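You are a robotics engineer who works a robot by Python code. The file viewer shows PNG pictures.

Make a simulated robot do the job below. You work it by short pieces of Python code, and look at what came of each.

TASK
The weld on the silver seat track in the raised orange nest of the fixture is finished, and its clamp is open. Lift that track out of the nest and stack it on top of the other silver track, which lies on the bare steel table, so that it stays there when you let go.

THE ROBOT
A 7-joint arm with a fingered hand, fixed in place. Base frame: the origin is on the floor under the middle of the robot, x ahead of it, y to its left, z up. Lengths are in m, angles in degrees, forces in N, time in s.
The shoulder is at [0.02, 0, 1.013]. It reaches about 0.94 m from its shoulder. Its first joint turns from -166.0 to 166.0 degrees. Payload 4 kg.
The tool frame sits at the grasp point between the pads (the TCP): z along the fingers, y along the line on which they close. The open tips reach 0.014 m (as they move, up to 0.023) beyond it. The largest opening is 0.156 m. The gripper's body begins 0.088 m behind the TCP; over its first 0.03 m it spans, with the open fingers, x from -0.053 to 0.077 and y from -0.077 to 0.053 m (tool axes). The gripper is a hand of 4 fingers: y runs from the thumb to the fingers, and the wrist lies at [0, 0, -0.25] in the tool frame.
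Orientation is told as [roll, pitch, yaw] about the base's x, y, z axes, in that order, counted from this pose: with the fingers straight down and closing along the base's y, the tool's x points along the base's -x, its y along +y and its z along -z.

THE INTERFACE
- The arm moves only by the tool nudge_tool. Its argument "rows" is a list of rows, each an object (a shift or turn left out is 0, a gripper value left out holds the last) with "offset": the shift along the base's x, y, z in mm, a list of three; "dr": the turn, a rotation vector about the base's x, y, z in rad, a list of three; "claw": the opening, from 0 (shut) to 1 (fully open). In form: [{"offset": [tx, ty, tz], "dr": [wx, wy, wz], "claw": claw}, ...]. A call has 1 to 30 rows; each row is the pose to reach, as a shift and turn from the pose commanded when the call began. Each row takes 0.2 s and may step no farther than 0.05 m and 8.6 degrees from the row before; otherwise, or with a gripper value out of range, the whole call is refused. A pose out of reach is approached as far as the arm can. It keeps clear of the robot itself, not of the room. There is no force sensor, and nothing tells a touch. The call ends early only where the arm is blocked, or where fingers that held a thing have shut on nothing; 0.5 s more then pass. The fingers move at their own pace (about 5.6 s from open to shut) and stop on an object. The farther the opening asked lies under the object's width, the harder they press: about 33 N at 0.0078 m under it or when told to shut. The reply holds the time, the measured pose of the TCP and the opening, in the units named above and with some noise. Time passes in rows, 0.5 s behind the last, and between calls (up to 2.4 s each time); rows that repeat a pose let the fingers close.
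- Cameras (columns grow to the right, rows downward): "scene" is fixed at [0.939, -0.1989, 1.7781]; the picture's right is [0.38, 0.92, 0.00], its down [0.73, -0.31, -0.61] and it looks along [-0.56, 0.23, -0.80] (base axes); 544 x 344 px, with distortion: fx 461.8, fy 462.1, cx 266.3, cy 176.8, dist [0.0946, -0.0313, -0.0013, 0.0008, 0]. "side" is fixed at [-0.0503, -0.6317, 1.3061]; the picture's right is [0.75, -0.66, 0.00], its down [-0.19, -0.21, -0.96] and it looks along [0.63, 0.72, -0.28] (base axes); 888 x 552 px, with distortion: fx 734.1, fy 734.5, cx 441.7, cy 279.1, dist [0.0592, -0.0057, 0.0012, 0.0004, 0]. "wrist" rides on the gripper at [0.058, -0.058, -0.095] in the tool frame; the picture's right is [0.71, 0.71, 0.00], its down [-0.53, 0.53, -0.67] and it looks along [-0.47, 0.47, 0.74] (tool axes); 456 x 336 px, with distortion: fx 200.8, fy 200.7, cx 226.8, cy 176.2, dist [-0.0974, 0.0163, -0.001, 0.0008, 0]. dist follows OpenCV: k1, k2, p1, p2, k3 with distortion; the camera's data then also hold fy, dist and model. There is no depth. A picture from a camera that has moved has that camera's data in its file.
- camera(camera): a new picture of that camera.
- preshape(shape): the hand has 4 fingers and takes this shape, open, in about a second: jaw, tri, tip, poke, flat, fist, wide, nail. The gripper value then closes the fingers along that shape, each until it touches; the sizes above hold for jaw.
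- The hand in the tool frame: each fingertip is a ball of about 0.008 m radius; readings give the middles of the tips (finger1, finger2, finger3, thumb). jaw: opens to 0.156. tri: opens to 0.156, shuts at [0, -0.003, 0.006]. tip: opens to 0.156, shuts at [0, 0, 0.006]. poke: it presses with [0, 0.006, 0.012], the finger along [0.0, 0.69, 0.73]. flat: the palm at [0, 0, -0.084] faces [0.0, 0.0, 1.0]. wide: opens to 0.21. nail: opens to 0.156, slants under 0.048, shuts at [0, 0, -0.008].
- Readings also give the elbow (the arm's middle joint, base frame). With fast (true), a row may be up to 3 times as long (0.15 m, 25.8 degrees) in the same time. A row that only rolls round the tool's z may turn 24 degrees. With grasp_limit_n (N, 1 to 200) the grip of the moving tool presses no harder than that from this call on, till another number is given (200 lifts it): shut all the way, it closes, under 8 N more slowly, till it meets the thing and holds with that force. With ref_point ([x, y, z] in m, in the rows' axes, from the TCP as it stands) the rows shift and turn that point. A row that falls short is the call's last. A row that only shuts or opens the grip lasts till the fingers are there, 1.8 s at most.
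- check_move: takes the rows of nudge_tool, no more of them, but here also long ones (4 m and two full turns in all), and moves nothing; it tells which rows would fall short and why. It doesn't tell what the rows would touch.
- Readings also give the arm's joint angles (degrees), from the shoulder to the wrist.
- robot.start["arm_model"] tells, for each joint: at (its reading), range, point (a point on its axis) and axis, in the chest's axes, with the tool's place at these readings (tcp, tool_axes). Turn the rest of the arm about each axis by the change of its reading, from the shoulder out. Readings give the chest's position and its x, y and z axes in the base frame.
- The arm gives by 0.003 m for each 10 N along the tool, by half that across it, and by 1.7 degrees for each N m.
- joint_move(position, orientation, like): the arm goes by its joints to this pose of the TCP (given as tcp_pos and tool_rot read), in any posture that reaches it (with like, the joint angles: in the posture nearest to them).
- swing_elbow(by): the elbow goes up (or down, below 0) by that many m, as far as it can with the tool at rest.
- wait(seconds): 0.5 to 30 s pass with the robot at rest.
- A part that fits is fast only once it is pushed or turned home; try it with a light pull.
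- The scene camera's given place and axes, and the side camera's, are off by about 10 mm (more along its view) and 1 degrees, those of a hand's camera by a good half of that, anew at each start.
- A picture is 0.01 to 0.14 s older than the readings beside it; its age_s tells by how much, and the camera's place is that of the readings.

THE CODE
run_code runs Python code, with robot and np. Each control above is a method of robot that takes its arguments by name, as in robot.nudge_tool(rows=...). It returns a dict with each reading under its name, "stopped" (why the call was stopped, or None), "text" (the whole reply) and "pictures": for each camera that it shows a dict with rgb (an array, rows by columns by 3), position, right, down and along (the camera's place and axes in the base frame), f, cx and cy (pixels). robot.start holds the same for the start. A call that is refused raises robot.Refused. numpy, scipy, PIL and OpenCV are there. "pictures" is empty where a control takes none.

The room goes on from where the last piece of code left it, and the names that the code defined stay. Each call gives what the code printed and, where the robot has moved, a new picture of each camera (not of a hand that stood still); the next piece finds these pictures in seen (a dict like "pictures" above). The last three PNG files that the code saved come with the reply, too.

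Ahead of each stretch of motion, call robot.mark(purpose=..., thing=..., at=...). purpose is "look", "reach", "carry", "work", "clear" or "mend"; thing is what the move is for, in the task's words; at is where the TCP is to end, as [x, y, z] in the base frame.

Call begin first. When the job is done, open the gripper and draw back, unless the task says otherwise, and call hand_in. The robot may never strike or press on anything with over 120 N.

Request:
begin()

```text
The code runs in /workdir/runs/start0.
t: 0.0
tcp_pos: [0.3708, 0.3098, 1.1281]
tool_rot: [0.0, -0.1, 0.1]
width: 0.1561
shape: jaw
fingertips: [[0.0854, 0.0004, 0.0054], [0.0, 0.086, 0.0067], [-0.0863, -0.0003, 0.0055], [0.0003, -0.0865, 0.0058]]
joint angles: [84.9, -42.6, 83.6, 74.8, -135.8, -105.3, 100.8]
elbow: [0.0388, 0.2193, 1.253]
chest position: [-0.0006, 0.0001, 1.0132]
chest axes: [[1.0, 0.0002, 0.0], [-0.0002, 1.0, 0.0], [0.0, 0.0, 1.0]]
at 0 s; pictures: scene, wrist, side
```

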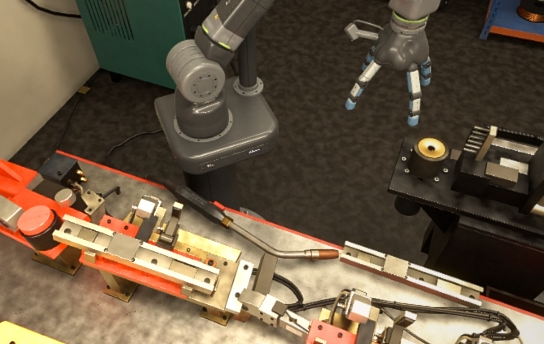

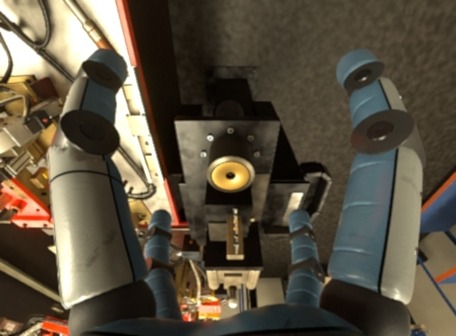

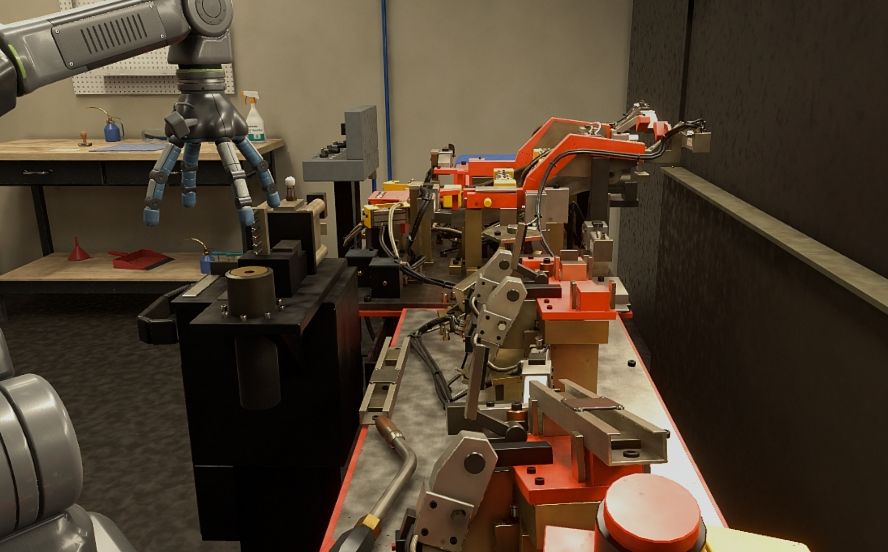

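```python
import cv2, json
from PIL import Image
print(robot.start.keys())
for k,v in robot.start.items():
    if k!='pictures': print(k, v)
P=robot.start['pictures']
for c in P:
    print(c,{k:v for k,v in P[c].items() if k!='rgb'})
def crop(p,box,s,name):
    im=Image.fromarray(np.asarray(p['rgb']).astype(np.uint8)).crop(box)
    im=im.resize((im.width*s,im.height*s),Image.LANCZOS); im.save(name)
crop(P['scene'],(20,140,290,344),5,'a.png')
crop(P['scene'],(280,200,544,344),5,'b.png')
crop(P['side'],(320,280,740,552),3,'c.png')
```

```text
dict_keys(['stopped', 'text', 't', 'tcp_pos', 'tool_rot', 'width', 'shape', 'fingertips', 'joint angles', 'elbow', 'chest position', 'chest axes', 'pictures', 'arm_model'])
stopped None
text t: 0.0
tcp_pos: [0.3708, 0.3098, 1.1281]
tool_rot: [0.0, -0.1, 0.1]
width: 0.1561
shape: jaw
fingertips: [[0.0854, 0.0004, 0.0054], [0.0, 0.086, 0.0067], [-0.0863, -0.0003, 0.0055], [0.0003, -0.0865, 0.0058]]
joint angles: [84.9, -42.6, 83.6, 74.8, -135.8, -105.3, 100.8]
elbow: [0.0388, 0.2193, 1.253]
chest position: [-0.0006, 0.0001, 1.0132]
chest axes: [[1.0, 0.0002, 0.0], [-0.0002, 1.0, 0.0], [0.0, 0.0, 1.0]]
t 0.0
tcp_pos [0.3708, 0.3098, 1.1281]
tool_rot [0.0, -0.1, 0.1]
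width 0.1561
shape jaw
fingertips [[0.0854, 0.0004, 0.0054], [0.0, 0.086, 0.0067], [-0.0863, -0.0003, 0.0055], [0.0003, -0.0865, 0.0058]]
joint angles [84.9, -42.6, 83.6, 74.8, -135.8, -105.3, 100.8]
elbow [0.0388, 0.2193, 1.253]
chest position [-0.0006, 0.0001, 1.0132]
chest axes [[1.0, 0.0002, 0.0], [-0.0002, 1.0, 0.0], [0.0, 0.0, 1.0]]
arm_model {'at': [84.93, -42.6, 83.58, 74.83, -135.75, -105.35, 100.83], 'range': [[-164.0, 164.0], [-84.0, 118.0], [-147.0, 147.0], [2.0, 147.0], [-164.0, 164.0], [-115.0, 55.0], [-172.0, 172.0]], 'point': [[0.02, 0.0, -0.1647], [0.02, 0.0, 0.0], [0.0142, 0.0659, 0.0719], [0.0377, 0.2198, 0.2426], [0.1362, 0.2652, 0.2993], [0.3707, 0.3103, 0.3651], [0.3708, 0.3103, 0.2951]], 'axis': [[0.0, 0.0, -1.0], [0.9961, 0.0884, 0.0], [-0.0598, 0.6742, 0.7362], [0.0467, 0.7386, -0.6726], [0.9467, 0.182, 0.2656], [0.1888, -0.982, -0.0001], [0.0009, 0.0003, -1.0]], 'slides': [False, False, False, False, False, False, False], 'tcp': [0.371, 0.3104, 0.1147], 'tool_axes': [[-1.0, -0.0009, -0.0009], [-0.0009, 1.0, 0.0003], [0.0009, 0.0003, -1.0]]}
scene {'position': array([ 0.939 , -0.1989,  1.7781]), 'right': array([0.3843, 0.9232, 0.    ]), 'down': array([ 0.7341, -0.3055, -0.6065]), 'along': array([-0.5599,  0.233 , -0.7951]), 'f': 461.8, 'cx': 266.3, 'cy': 176.8, 'fy': 462.1, 'dist': array([ 0.0946, -0.0313, -0.0013,  0.0008,  0.    ]), 'model': 'radial', 'age_s': 0.024}
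wrist {'position': array([0.3137, 0.2535, 1.2248]), 'right': array([-0.7082,  0.706 ,  0.001 ]), 'down': array([0.5252, 0.526 , 0.669 ]), 'along': array([ 0.4718,  0.4743, -0.7432]), 'f': 200.8, 'cx': 226.8, 'cy': 176.2, 'fy': 200.7, 'dist': array([-0.0974,  0.0163, -0.001 ,  0.0008,  0.    ]), 'model': 'radial', 'age_s': 0.052}
side {'position': array([-0.0503, -0.6317,  1.3061]), 'right': array([ 0.7523, -0.6588,  0.    ]), 'down': array([-0.1861, -0.2125, -0.9593]), 'along': array([ 0.632 ,  0.7217, -0.2824]), 'f': 734.1, 'cx': 441.7, 'cy': 279.1, 'fy': 734.5, 'dist': array([ 0.0592, -0.0057,  0.0012,  0.0004,  0.    ]), 'model': 'radial', 'age_s': 0.038}
at 0 s; pictures: a.png, b.png, c.png
```

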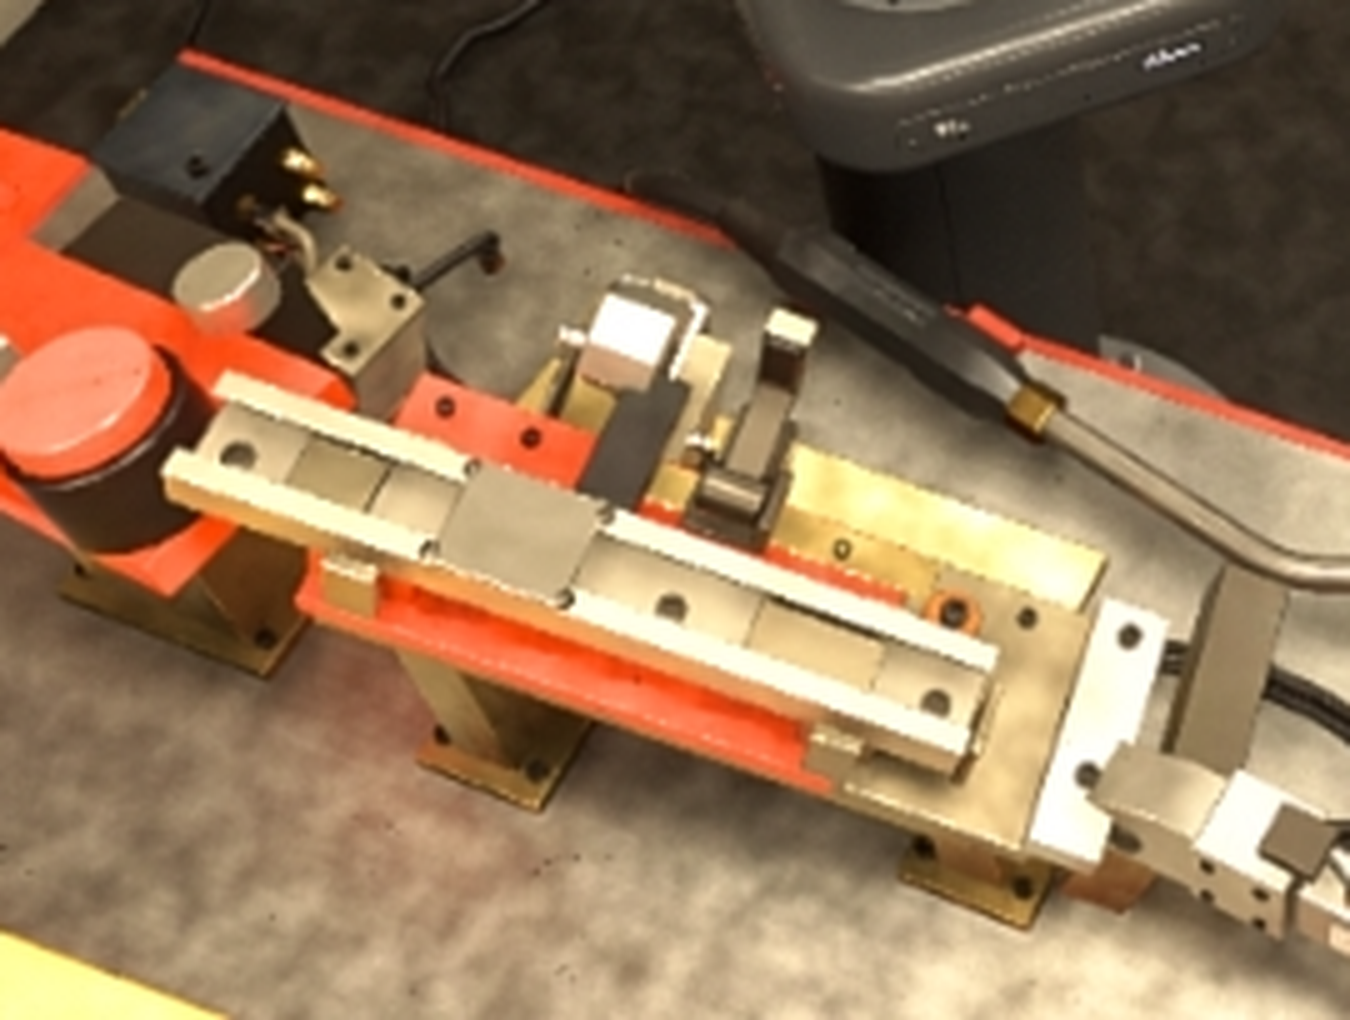

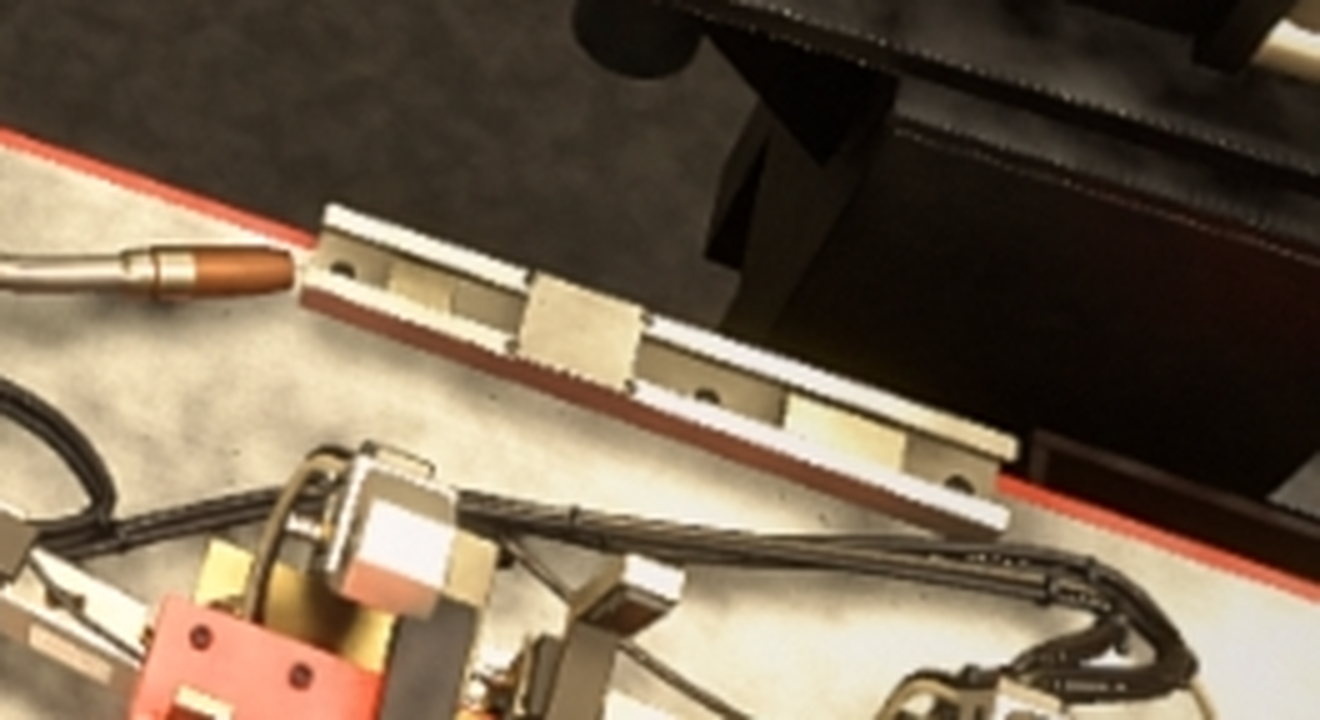

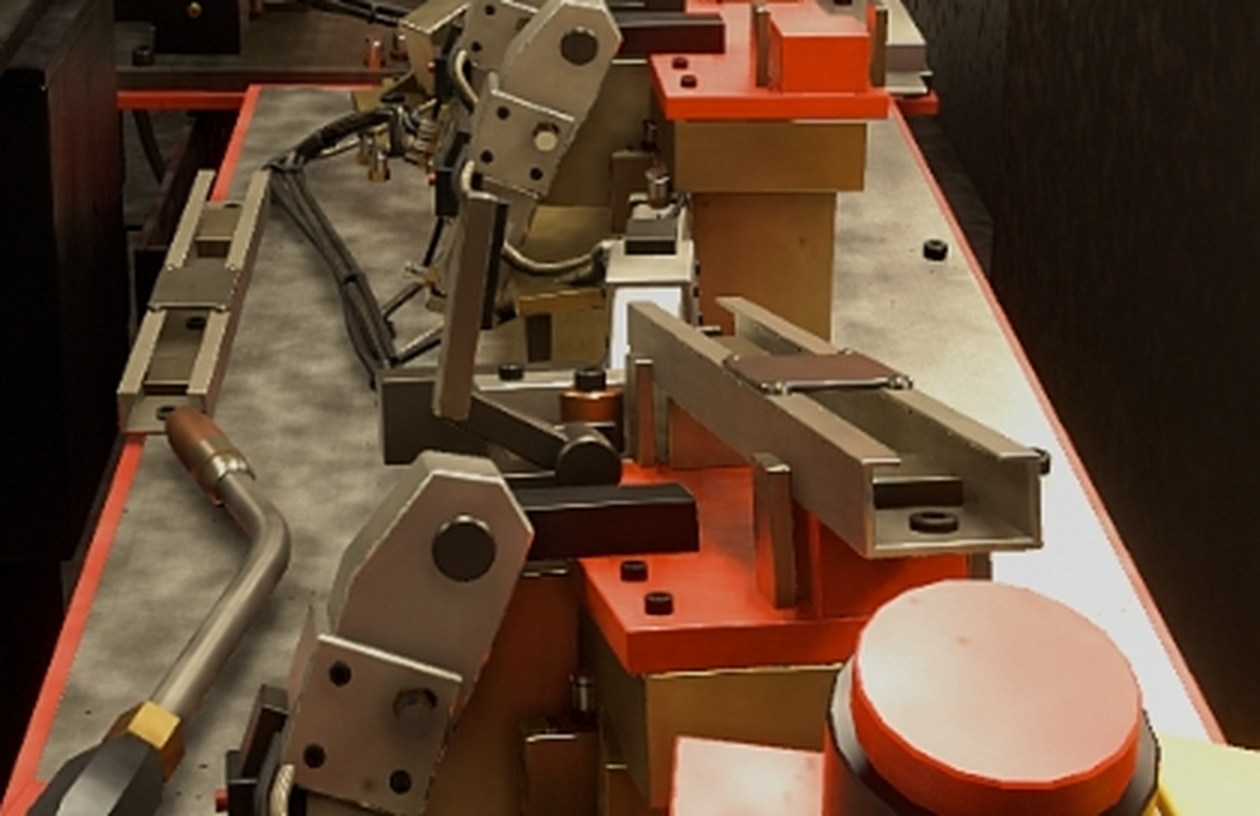

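```python
def ray(p,uv):
    K=np.array([[p['f'],0,p['cx']],[0,p.get('fy',p['f']),p['cy']],[0,0,1]])
    n=cv2.undistortPointsIter(np.array([[uv]],float),K,np.array(p['dist']),None,None,(3,100,1e-10))[0,0]
    d=n[0]*p['right']+n[1]*p['down']+p['along']
    return np.array(p['position']),d/np.linalg.norm(d)
def proj(p,X):
    X=np.atleast_2d(X)-p['position']
    c=np.stack([X@p['right'],X@p['down'],X@p['along']],1)
    K=np.array([[p['f'],0,p['cx']],[0,p.get('fy',p['f']),p['cy']],[0,0,1]])
    return cv2.projectPoints(c,np.zeros(3),np.zeros(3),K,np.array(p['dist']))[0][:,0]
def tri(obs):
    A=np.zeros((3,3));b=np.zeros(3);rs=[]
    for p,uv in obs:
        o,d=ray(p,uv);M=np.eye(3)-np.outer(d,d);A+=M;b+=M@o;rs.append((o,M))
    X=np.linalg.solve(A,b)
    return X,[np.linalg.norm(M@(X-o)) for o,M in rs]
def un(XY,o,s): return (XY[0]/s+o[0]-.5,XY[1]/s+o[1]-.5)
np.set_printoptions(precision=4,suppress=True)
sa=lambda X:un(X,(20,140),5); sb=lambda X:un(X,(280,200),5); sc=lambda X:un(X,(320,280),3)
pts={'A_nl':(sa((224,372)),sc((866,461))),'A_nr':(sa((165,474)),sc((1040,455))),'A_fl':(sa((999,648)),sc((628,303))),'A_fr':(sa((966,757)),sc((741,297))),
'B_nl':(sb((329,203)),sc((118,392))),'B_nr':(sb((303,283)),sc((208,392))),'B_fl':(sb((1019,440)),sc((200,171))),'B_fr':(sb((1005,530)),sc((270,171)))}
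for k,(a,b) in pts.items(): print(k,*tri([(P['scene'],a),(P['side'],b)]))
crop(P['side'],(510,360,690,490),7,'a.png')
crop(P['side'],(340,320,460,460),8,'b.png')
crop(P['wrist'],(0,0,228,336),4,'c.png')
```

```text
A_nl [ 0.3578 -0.3567  1.0489] [np.float64(0.006711911047918042), np.float64(0.006711911047918136)]
A_nr [ 0.3939 -0.3812  1.0482] [np.float64(0.007019077627086241), np.float64(0.007019077627086219)]
A_fl [ 0.5309 -0.1245  0.9596] [np.float64(0.005066649258239101), np.float64(0.005066649258239099)]
A_fr [ 0.5678 -0.1495  0.9596] [np.float64(0.005816135196088463), np.float64(0.005816135196088462)]
B_nl [0.5055 0.1847 0.8164] [np.float64(0.002023139392721515), np.float64(0.002023139392721496)]
B_nr [0.5377 0.1537 0.817 ] [np.float64(0.0026577221482141813), np.float64(0.0026577221482140963)]
B_fl [0.7207 0.4043 0.8144] [np.float64(0.0015882382981462714), np.float64(0.0015882382981462356)]
B_fr [0.7513 0.3721 0.8157] [np.float64(0.002061493761992955), np.float64(0.002061493761992925)]
at 0 s; pictures: a.png, b.png, c.png
```

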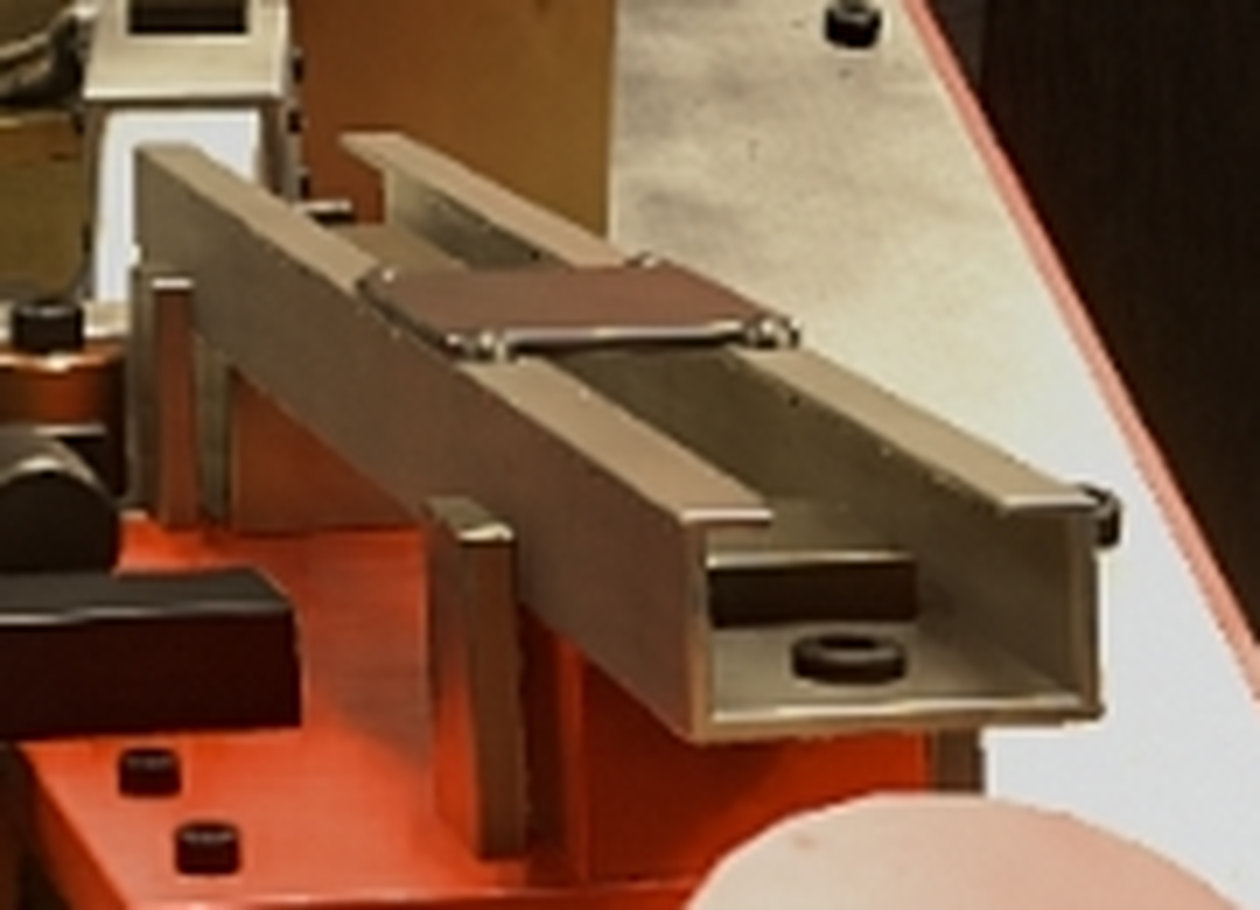

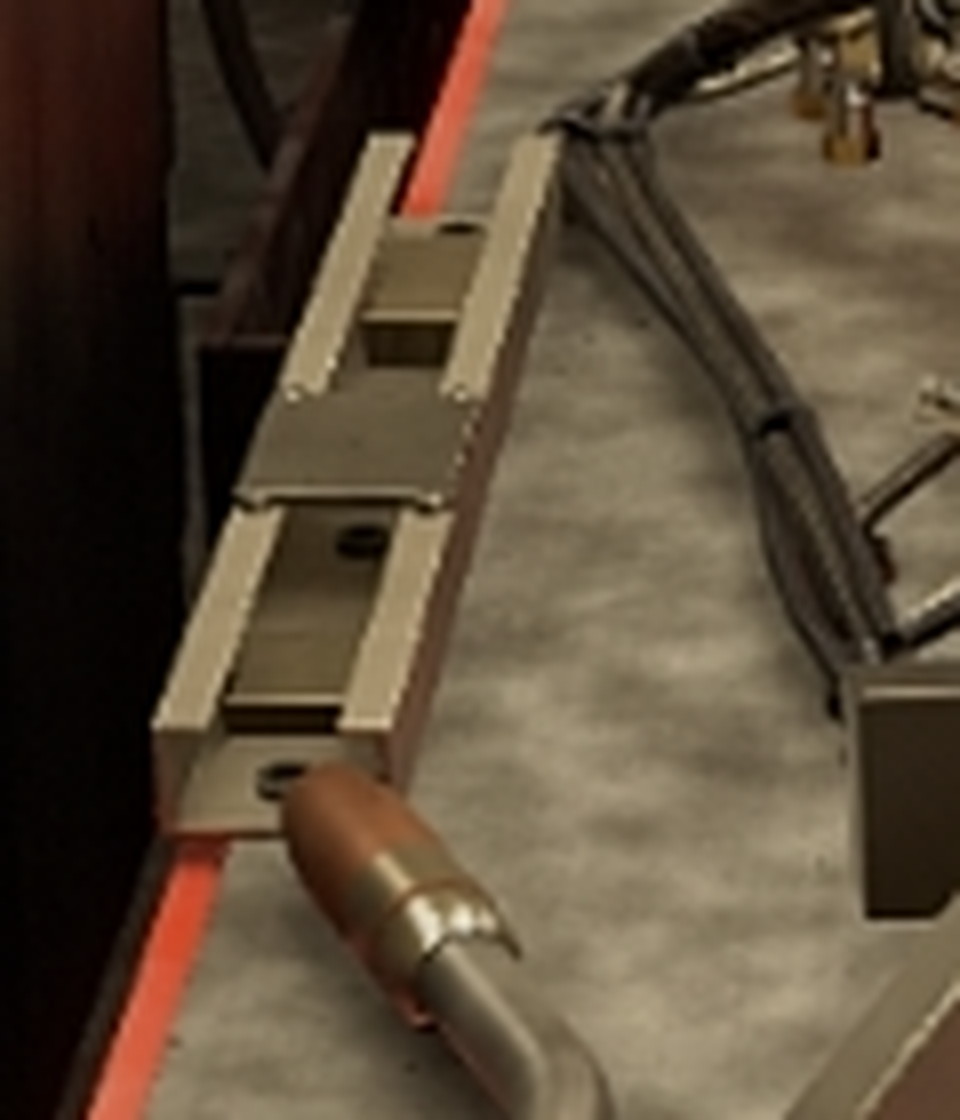

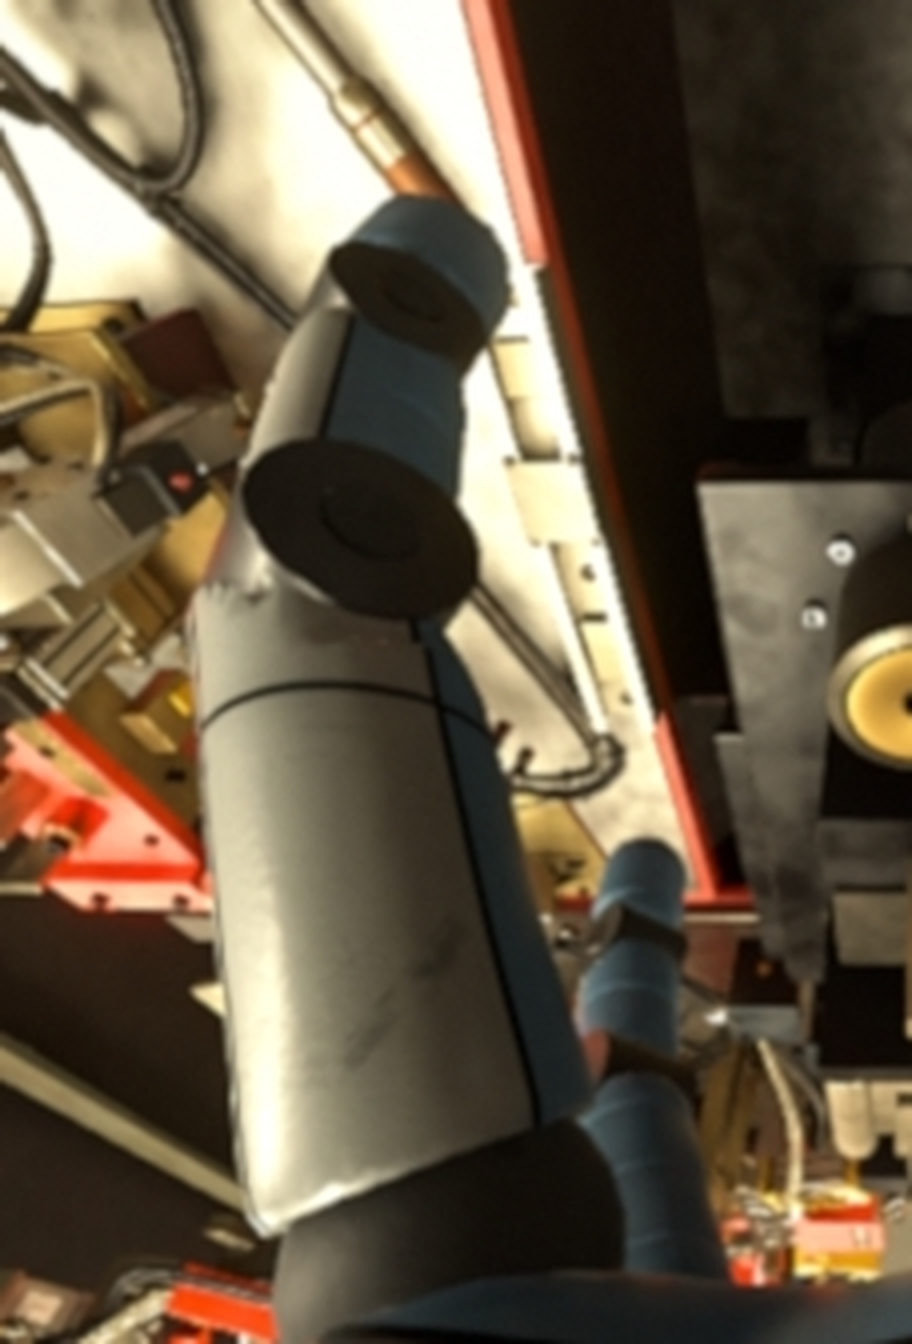

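```python
def avg(cam,n=6):
    ims=[];pos=[];ax=[]
    for i in range(n):
        r=robot.camera(camera=cam); p=r['pictures'][cam]; ims.append(np.asarray(p['rgb'],float)); pos.append(p['position']); ax.append([p['right'],p['down'],p['along']])
    q=dict(p); q['rgb']=np.mean(ims,0); q['position']=np.mean(pos,0)
    U,_,Vt=np.linalg.svd(np.mean(ax,0)); M=U@Vt; q['right'],q['down'],q['along']=M
    return q,r
V0={}
for c in ['scene','side','wrist']: V0[c],r=avg(c)
print(r['text'])
crop(V0['scene'],(335,0,455,135),8,'a.png')
crop(V0['side'],(125,80,305,240),7,'b.png')
crop(V0['wrist'],(0,0,456,336),3,'c.png')
```

```text
taken
at 0 s; pictures: a.png, b.png, c.png
```

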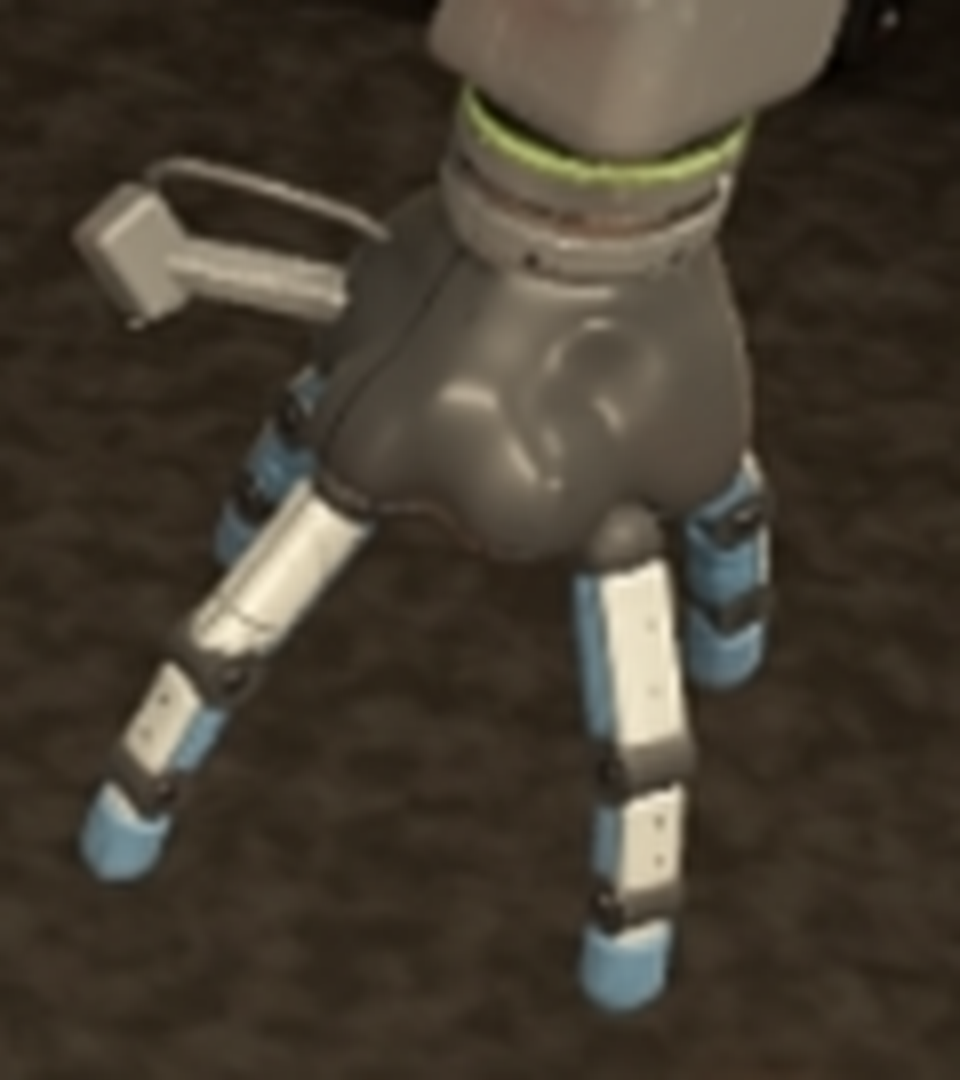

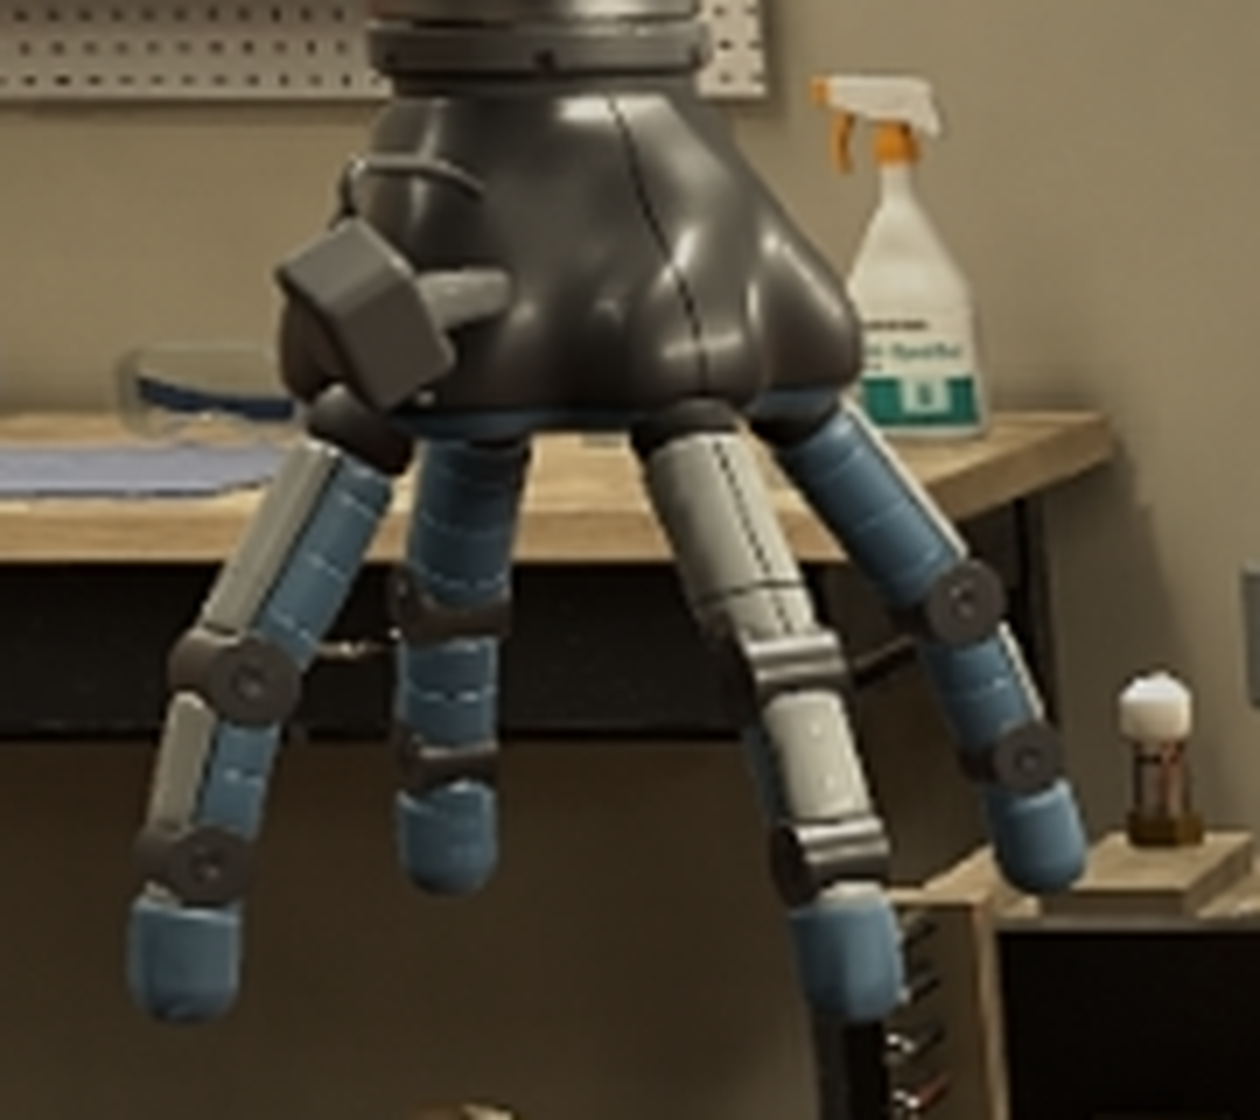

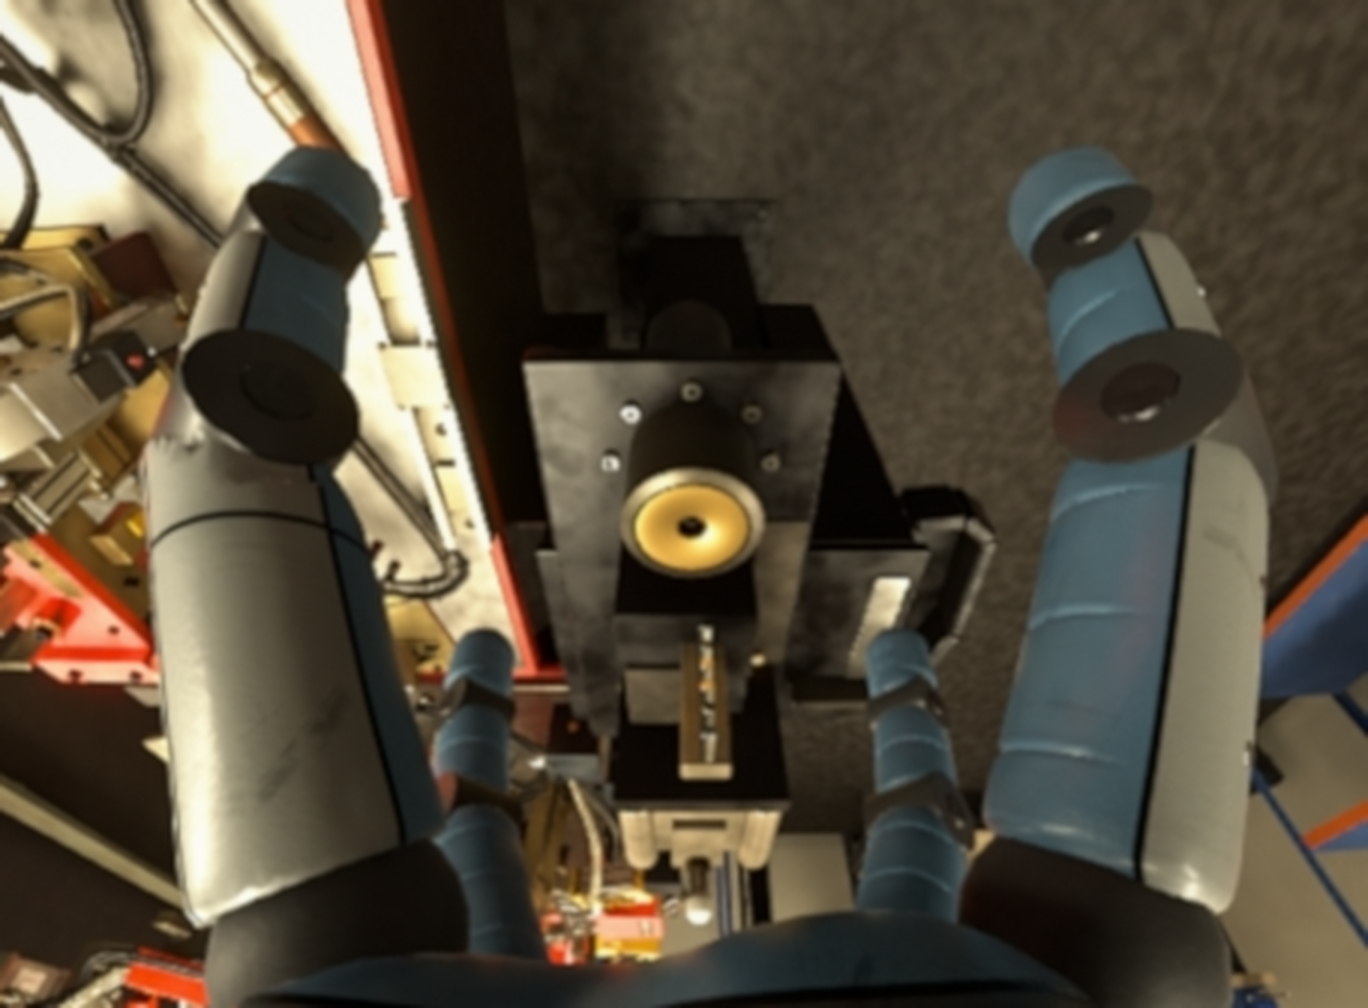

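```python
crop(V0['scene'],(380,115,500,215),10,'a.png')
crop(V0['side'],(170,240,350,350),7,'b.png')
crop(V0['scene'],(45,185,235,315),7,'c.png')
from scipy.spatial.transform import Rotation as Rot
R0=np.diag([-1.,1,-1])
def toolR(rpy): return Rot.from_euler('xyz',rpy,degrees=True).as_matrix()@R0
def tips(r): return np.array(r['tcp_pos'])+np.array(r['fingertips'])@toolR(r['tool_rot']).T
T=tips(robot.start)
print((proj(V0['scene'],T)+.5-[335,0])*8)
print((proj(V0['side'],T)+.5-[125,80])*7)
print((proj(V0['wrist'],T)+.5)*3)
print({k:v for k,v in V0['wrist'].items() if k!='rgb'})
```

```text
[[266.4821 535.1311]
 [721.5146 648.6053]
 [622.6673 958.8871]
 [133.7514 829.4206]]
[[ 199.7771  922.8173]
 [ 461.7351  814.3605]
 [1051.7558  816.2223]
 [ 859.7191  935.6516]]
[[1058.8812  193.0807]
 [ 889.8571  653.1734]
 [ 466.3284  657.1133]
 [ 293.1127  186.0503]]
{'position': array([0.3137, 0.2535, 1.2248]), 'right': array([-0.7082,  0.706 ,  0.001 ]), 'down': array([0.5252, 0.5259, 0.669 ]), 'along': array([ 0.4718,  0.4743, -0.7433]), 'f': 200.8, 'cx': 226.8, 'cy': 176.2, 'fy': 200.7, 'dist': array([-0.0974,  0.0163, -0.001 ,  0.0008,  0.    ]), 'model': 'radial', 'age_s': 0.052}
at 0 s; pictures: a.png, b.png, c.png
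```

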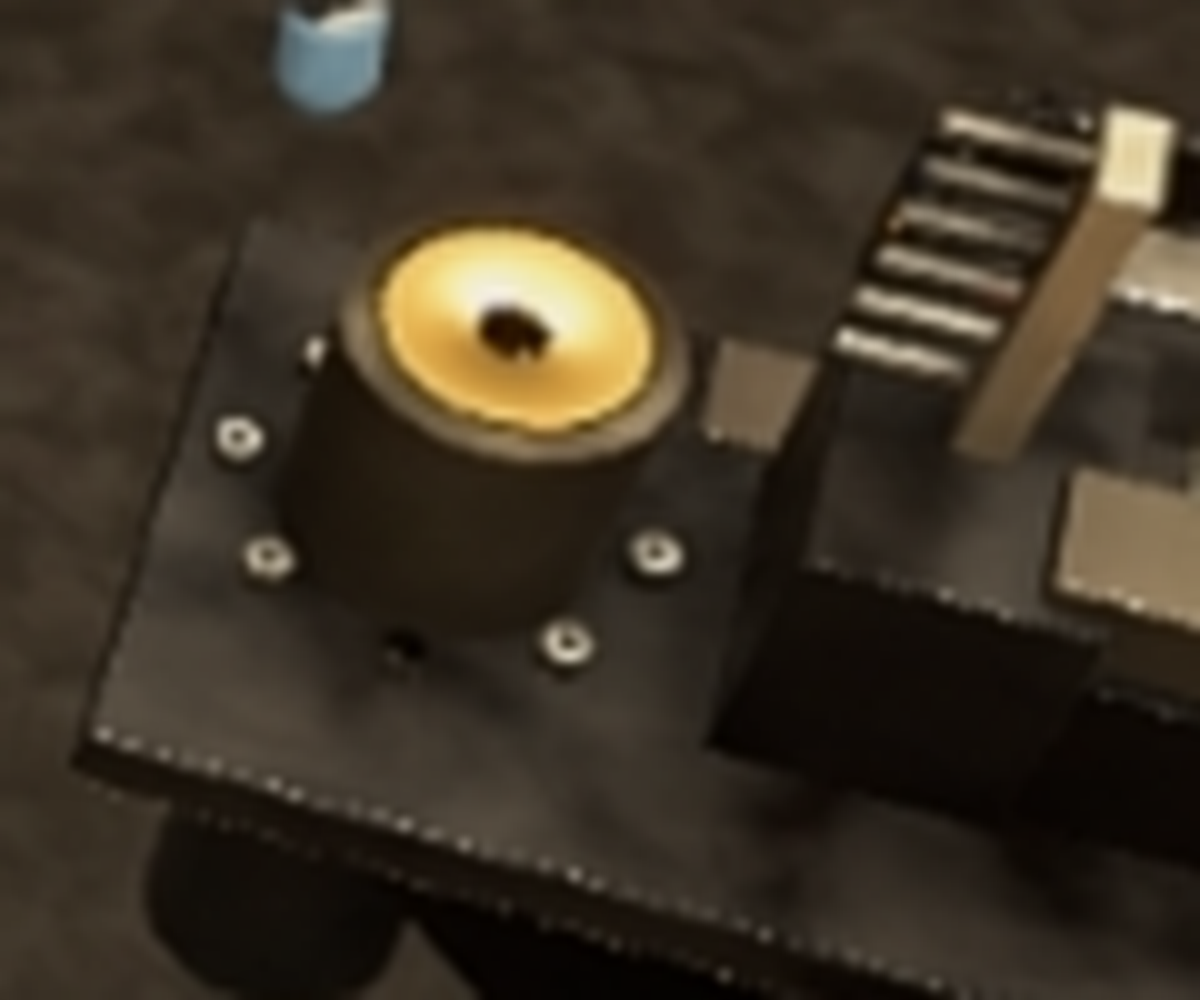

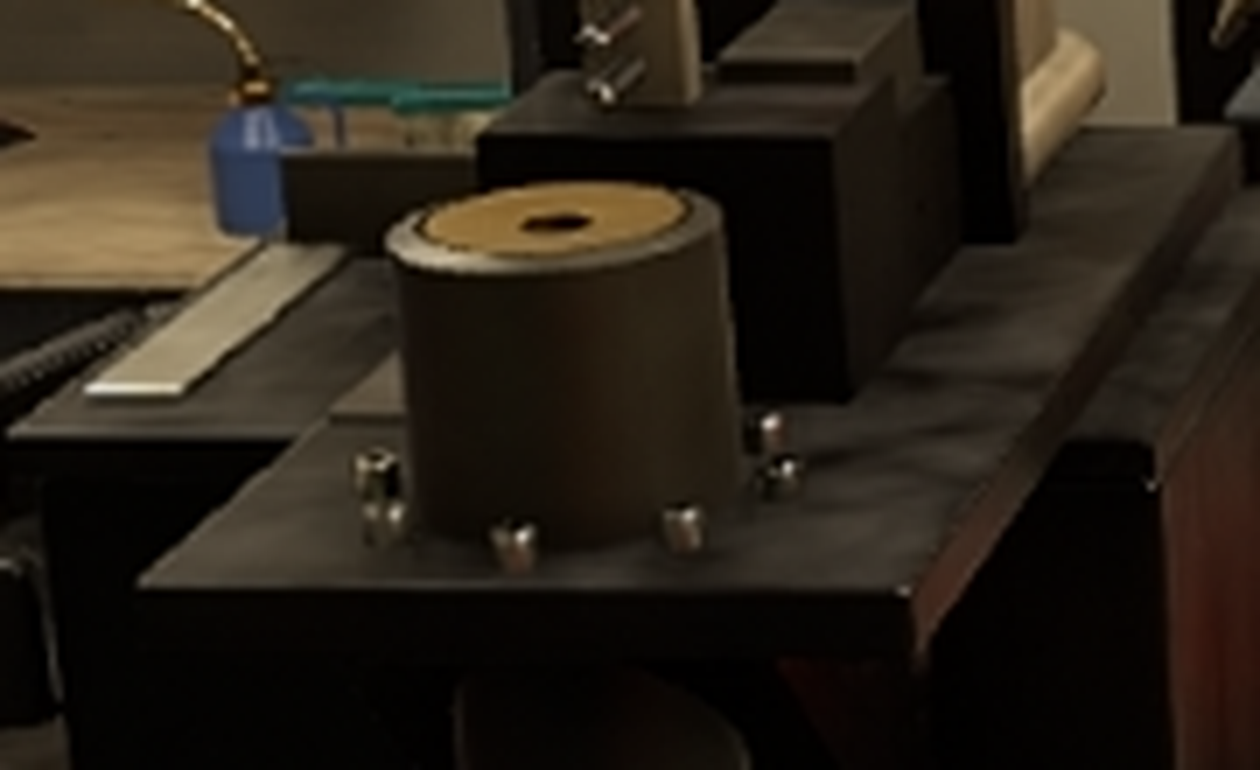

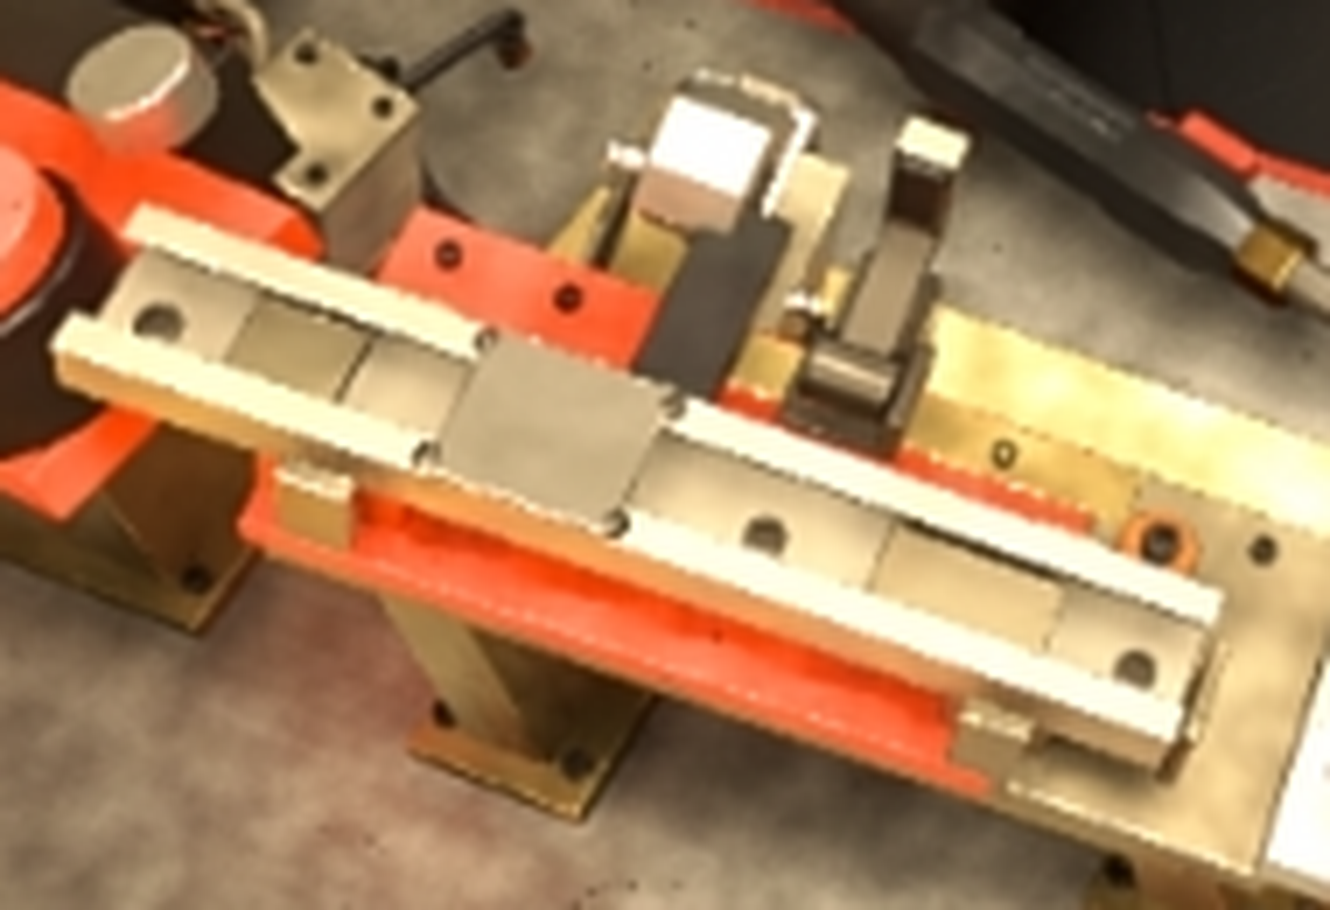

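```python
from scipy.optimize import least_squares
def corr(p,x):
    M=np.array([p['right'],p['down'],p['along']]).T
    q=dict(p); q['position']=np.array(p['position'])+M@x[:3]
    M2=M@Rot.from_rotvec(x[3:]).as_matrix(); q['right'],q['down'],q['along']=M2.T
    return q
views={'scene':('scene',V0['scene']),'side':('side',V0['side']),'w0':('wrist',V0['wrist'])}
OBS=[];FIX={}
def add(name,view,XY,o=(0,0),s=1,sig=.6): OBS.append((name,view,np.array(un(XY,o,s)),sig))
for i in range(4): FIX['t0_%d'%i]=T[i]
for i,XY in enumerate([(185,979),(447,854),(1040,854),(850,977)]): add('t0_%d'%i,'side',XY,(125,80),7,1.)
for i,XY in [(1,(725,656)),(2,(624,976)),(3,(121,846))]: add('t0_%d'%i,'scene',XY,(335,0),8,.8)
for i,XY in enumerate([(1070,200),(898,657),(483,657),(322,200)]): add('t0_%d'%i,'w0',XY,(0,0),3,2.)
def add3(n,a,b,c):
    if a: add(n,'scene',a,(380,115),10)
    if b: add(n,'side',b,(170,240),7)
    if c: add(n,'w0',c,(0,0),3)
add3('ring',(514,328),(554,219),(691,526))
add3('bolt0',(238,437),(514,528),(691,391))
add3('bolt1',(268,556),(682,512),(630,412))
add3('bolt2',(403,648),(782,463),(611,462))
add3('bolt-1',None,(384,507),(752,412))
add3('bolt-2',None,(375,457),(771,462))
add3('pc1',(92,733),(908,591),(525,362))
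add3('pc2',(248,220),(138,584),(838,362))
for n,a,b in [('A_nl',(141,202),(683,510)),('A_nr',(50,347),(1093,496)),('A_fl',(1223,594),(136,146)),('A_fr',(1176,738),(400,133)),
  ('A_w1',(486,341),(480,345)),('A_w2',(426,455),(770,331)),('A_w3',(673,402),(385,277)),('A_w4',(615,523),(645,262)),('A_r1',(158,322),(849,648)),('n_b1',(448,254),(208,830)),('n_b2',(568,297),(149,756)),('cop',(1160,538),(47,305))]:
    add(n,'scene',a,(45,185),7,1. if '_w' in n else .6); add(n,'side',b,(510,360),7,1.5 if '_w' in n else .6)
for n,a,b in [('B_nl',(329,203),(153,727)),('B_nr',(303,283),(391,729)),('B_fl',(1019,440),(372,134)),('B_fr',(1005,530),(560,137)),('B_w1',(529,277),(250,499)),('B_w2',(512,346),(430,501)),('B_w3',(646,320),(295,392)),('B_w4',(630,387),(459,393)),('B_r1',(343,270),(284,777)),('B_r2',(707,398),(361,538))]:
    add(n,'scene',a,(280,200),5); add(n,'side',b,(340,320),8)
add('B_r2','w0',(441,429),(0,0),3); add('B_w1','w0',(430,345),(0,0),3); add('B_w2','w0',(383,346),(0,0),3)
def solve(verbose=True):
    names=sorted({o[0] for o in OBS if o[0] not in FIX}); cams=['scene','side','wrist']
    X0=[tri([(views[o[1]][1],o[2]) for o in OBS if o[0]==n])[0] for n in names]
    def f(x):
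        C={c:x[6*i:6*i+6] for i,c in enumerate(cams)}
        Q={v:corr(p,C[c]) for v,(c,p) in views.items()}
        X=dict(FIX); X.update({n:x[18+3*i:21+3*i] for i,n in enumerate(names)})
        r=[(proj(Q[v],X[n])[0]-uv)/sg for n,v,uv,sg in OBS]
        for c in cams:
            k=.6 if c=='wrist' else 1
            r.append(C[c]/(k*np.array([.007,.007,.012,.012,.012,.012])))
        r.append(np.array([X['B_nl'][2]+X['B_nr'][2]-X['B_fl'][2]-X['B_fr'][2]])/.002)
        f.X=X;f.C=C;f.Q=Q
        return np.concatenate(r)
    s=least_squares(f,np.concatenate([np.zeros(18)]+X0),loss='soft_l1',x_scale=.01)
    r=f(s.x); cov=np.linalg.inv(s.jac.T@s.jac); sd=np.sqrt(np.diag(cov))
    if verbose:
        for c in cams: print(c,f.C[c][:3],np.degrees(f.C[c][3:]))
        for i,n in enumerate(names): print(n,f.X[n],sd[18+3*i:21+3*i])
        for i,o in enumerate(OBS):
            if np.linalg.norm(r[2*i:2*i+2])>1.7: print('res',o[0],o[1],r[2*i:2*i+2]*o[3])
    return f.X,f.C,f.Q
X,C,Q=solve()
def frame(X,t):
    n=(X[t+'_nl']+X[t+'_nr'])/2; f=(X[t+'_fl']+X[t+'_fr'])/2; u=f-n; L=np.linalg.norm(u); u/=L
    v=X[t+'_nl']+X[t+'_fl']-X[t+'_nr']-X[t+'_fr']; W=np.linalg.norm(v)/2; v-=u*(u@v); v/=np.linalg.norm(v)
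    print(t,'centre',(n+f)/2,'L',L,'W',W,'yaw',np.degrees(np.arctan2(u[1],u[0])),'pitch',np.degrees(np.arcsin(u[2])),'roll',np.degrees(np.arcsin(v[2])))
    return (n+f)/2,np.array([u,v,np.cross(u,v)]).T
cA,FA=frame(X,'A');cB,FB=frame(X,'B')
for n in X:
    if n[0] in 'An' or n=='cop': print(n,(X[n]-cA)@FA)
    if n[0] in 'B': print(n,(X[n]-cB)@FB)
```

```text
scene [ 0.0025 -0.0053  0.0215] [0.1452 0.1789 0.2765]
side [ 0.0001 -0.0046  0.004 ] [-0.0068 -0.0114  0.7457]
wrist [-0.0031  0.0002 -0.0029] [ 0.1128 -0.1532  0.0492]
A_fl [ 0.5273 -0.1188  0.9652] [0.0024 0.0031 0.0027]
A_fr [ 0.5617 -0.1442  0.9655] [0.0026 0.0033 0.0029]
A_nl [ 0.3563 -0.3456  1.0522] [0.0034 0.0044 0.0029]
A_nr [ 0.3906 -0.3715  1.0518] [0.0035 0.0045 0.0031]
A_r1 [ 0.3784 -0.3516  1.0306] [0.0034 0.0044 0.003 ]
A_w1 [ 0.4133 -0.276   1.026 ] [0.0033 0.0041 0.003 ]
A_w2 [ 0.4415 -0.2971  1.0263] [0.0033 0.0042 0.0032]
A_w3 [ 0.442  -0.2376  1.0122] [0.0031 0.0039 0.003 ]
A_w4 [ 0.4703 -0.2585  1.0124] [0.0032 0.004  0.0032]
B_fl [0.7132 0.3986 0.8256] [0.003  0.0029 0.0029]
B_fr [0.7431 0.3668 0.8259] [0.0031 0.0029 0.003 ]
B_nl [0.5017 0.186  0.8255] [0.0021 0.0023 0.0027]
B_nr [0.5329 0.1556 0.8255] [0.0022 0.0023 0.0028]
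B_r1 [0.5272 0.1818 0.8081] [0.0022 0.0024 0.0028]
B_r2 [0.6393 0.3077 0.7836] [0.0031 0.0035 0.0106]
B_w1 [0.5701 0.25   0.8276] [0.0022 0.0021 0.0027]
B_w2 [0.5956 0.2252 0.8272] [0.0023 0.0021 0.0028]
B_w3 [0.6076 0.2853 0.8283] [0.0024 0.0024 0.0028]
B_w4 [0.6317 0.2612 0.8284] [0.0026 0.0024 0.0029]
bolt-1 [0.4059 0.3937 0.9476] [0.0014 0.0021 0.002 ]
bolt-2 [0.4192 0.4256 0.9483] [0.0016 0.0025 0.0021]
bolt0 [0.4201 0.3618 0.9475] [0.0013 0.0016 0.0018]
bolt1 [0.4523 0.3482 0.9469] [0.0014 0.0016 0.0018]
bolt2 [0.4846 0.362  0.9469] [0.0015 0.0017 0.0018]
cop [ 0.4971 -0.1279  0.9505] [0.0025 0.0032 0.0027]
n_b1 [ 0.355  -0.2846  0.988 ] [0.0031 0.0041 0.0028]
n_b2 [ 0.3748 -0.2581  0.9778] [0.003  0.0039 0.0027]
pc1 [0.4736 0.292  0.9376] [0.0015 0.0015 0.0018]
pc2 [0.3569 0.4077 0.9382] [0.0013 0.0019 0.002 ]
ring [0.4514 0.3933 1.0038] [0.0013 0.0017 0.0015]
res B_r2 scene [-0.2191  1.7977]
res B_r2 side [-0.0047 -2.8563]
res B_r2 w0 [ 7.4539 -2.9095]
A centre [ 0.459  -0.245   1.0087] L 0.2971690167063818 W 0.04284351694404558 yaw 53.01829297610178 pitch -16.955729428988995 roll -4.9807711836365066e-05
B centre [0.6227 0.2767 0.8256] L 0.2989161535389247 W 0.04359737209523615 yaw 45.145715449003674 pitch 0.04876693811226394 roll -0.18951596991257222
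A_fl [ 0.1484  0.0214 -0.0002]
A_fr [ 0.1487 -0.0214  0.0002]
A_nl [-0.1486  0.0215  0.0002]
A_nr [-0.1485 -0.0215 -0.0002]
A_r1 [-0.1342  0.0002 -0.018 ]
A_w1 [-0.055   0.0179  0.0013]
A_w2 [-0.055  -0.0174  0.0017]
A_w3 [-0.0051  0.018   0.0021]
A_w4 [-0.0048 -0.0172  0.0024]
B_fl [ 0.1502  0.0218 -0.0001]
B_fr [ 0.1488 -0.0218  0.0001]
B_nl [-0.1497  0.0218  0.0001]
B_nr [-0.1492 -0.0218 -0.0001]
B_r1 [-0.1346  0.0008 -0.0174]
B_r2 [ 0.0336  0.0102 -0.042 ]
B_w1 [-0.056   0.0185  0.0021]
B_w2 [-0.0556 -0.0172  0.0016]
B_w3 [-0.0046  0.0167  0.0027]
B_w4 [-0.0047 -0.0174  0.0027]
cop [ 0.1284  0.04   -0.0217]
n_b1 [-0.084   0.0592 -0.0473]
n_b2 [-0.0494  0.0593 -0.0473]
at 0 s; pictures: none, as the robot has not moved
```

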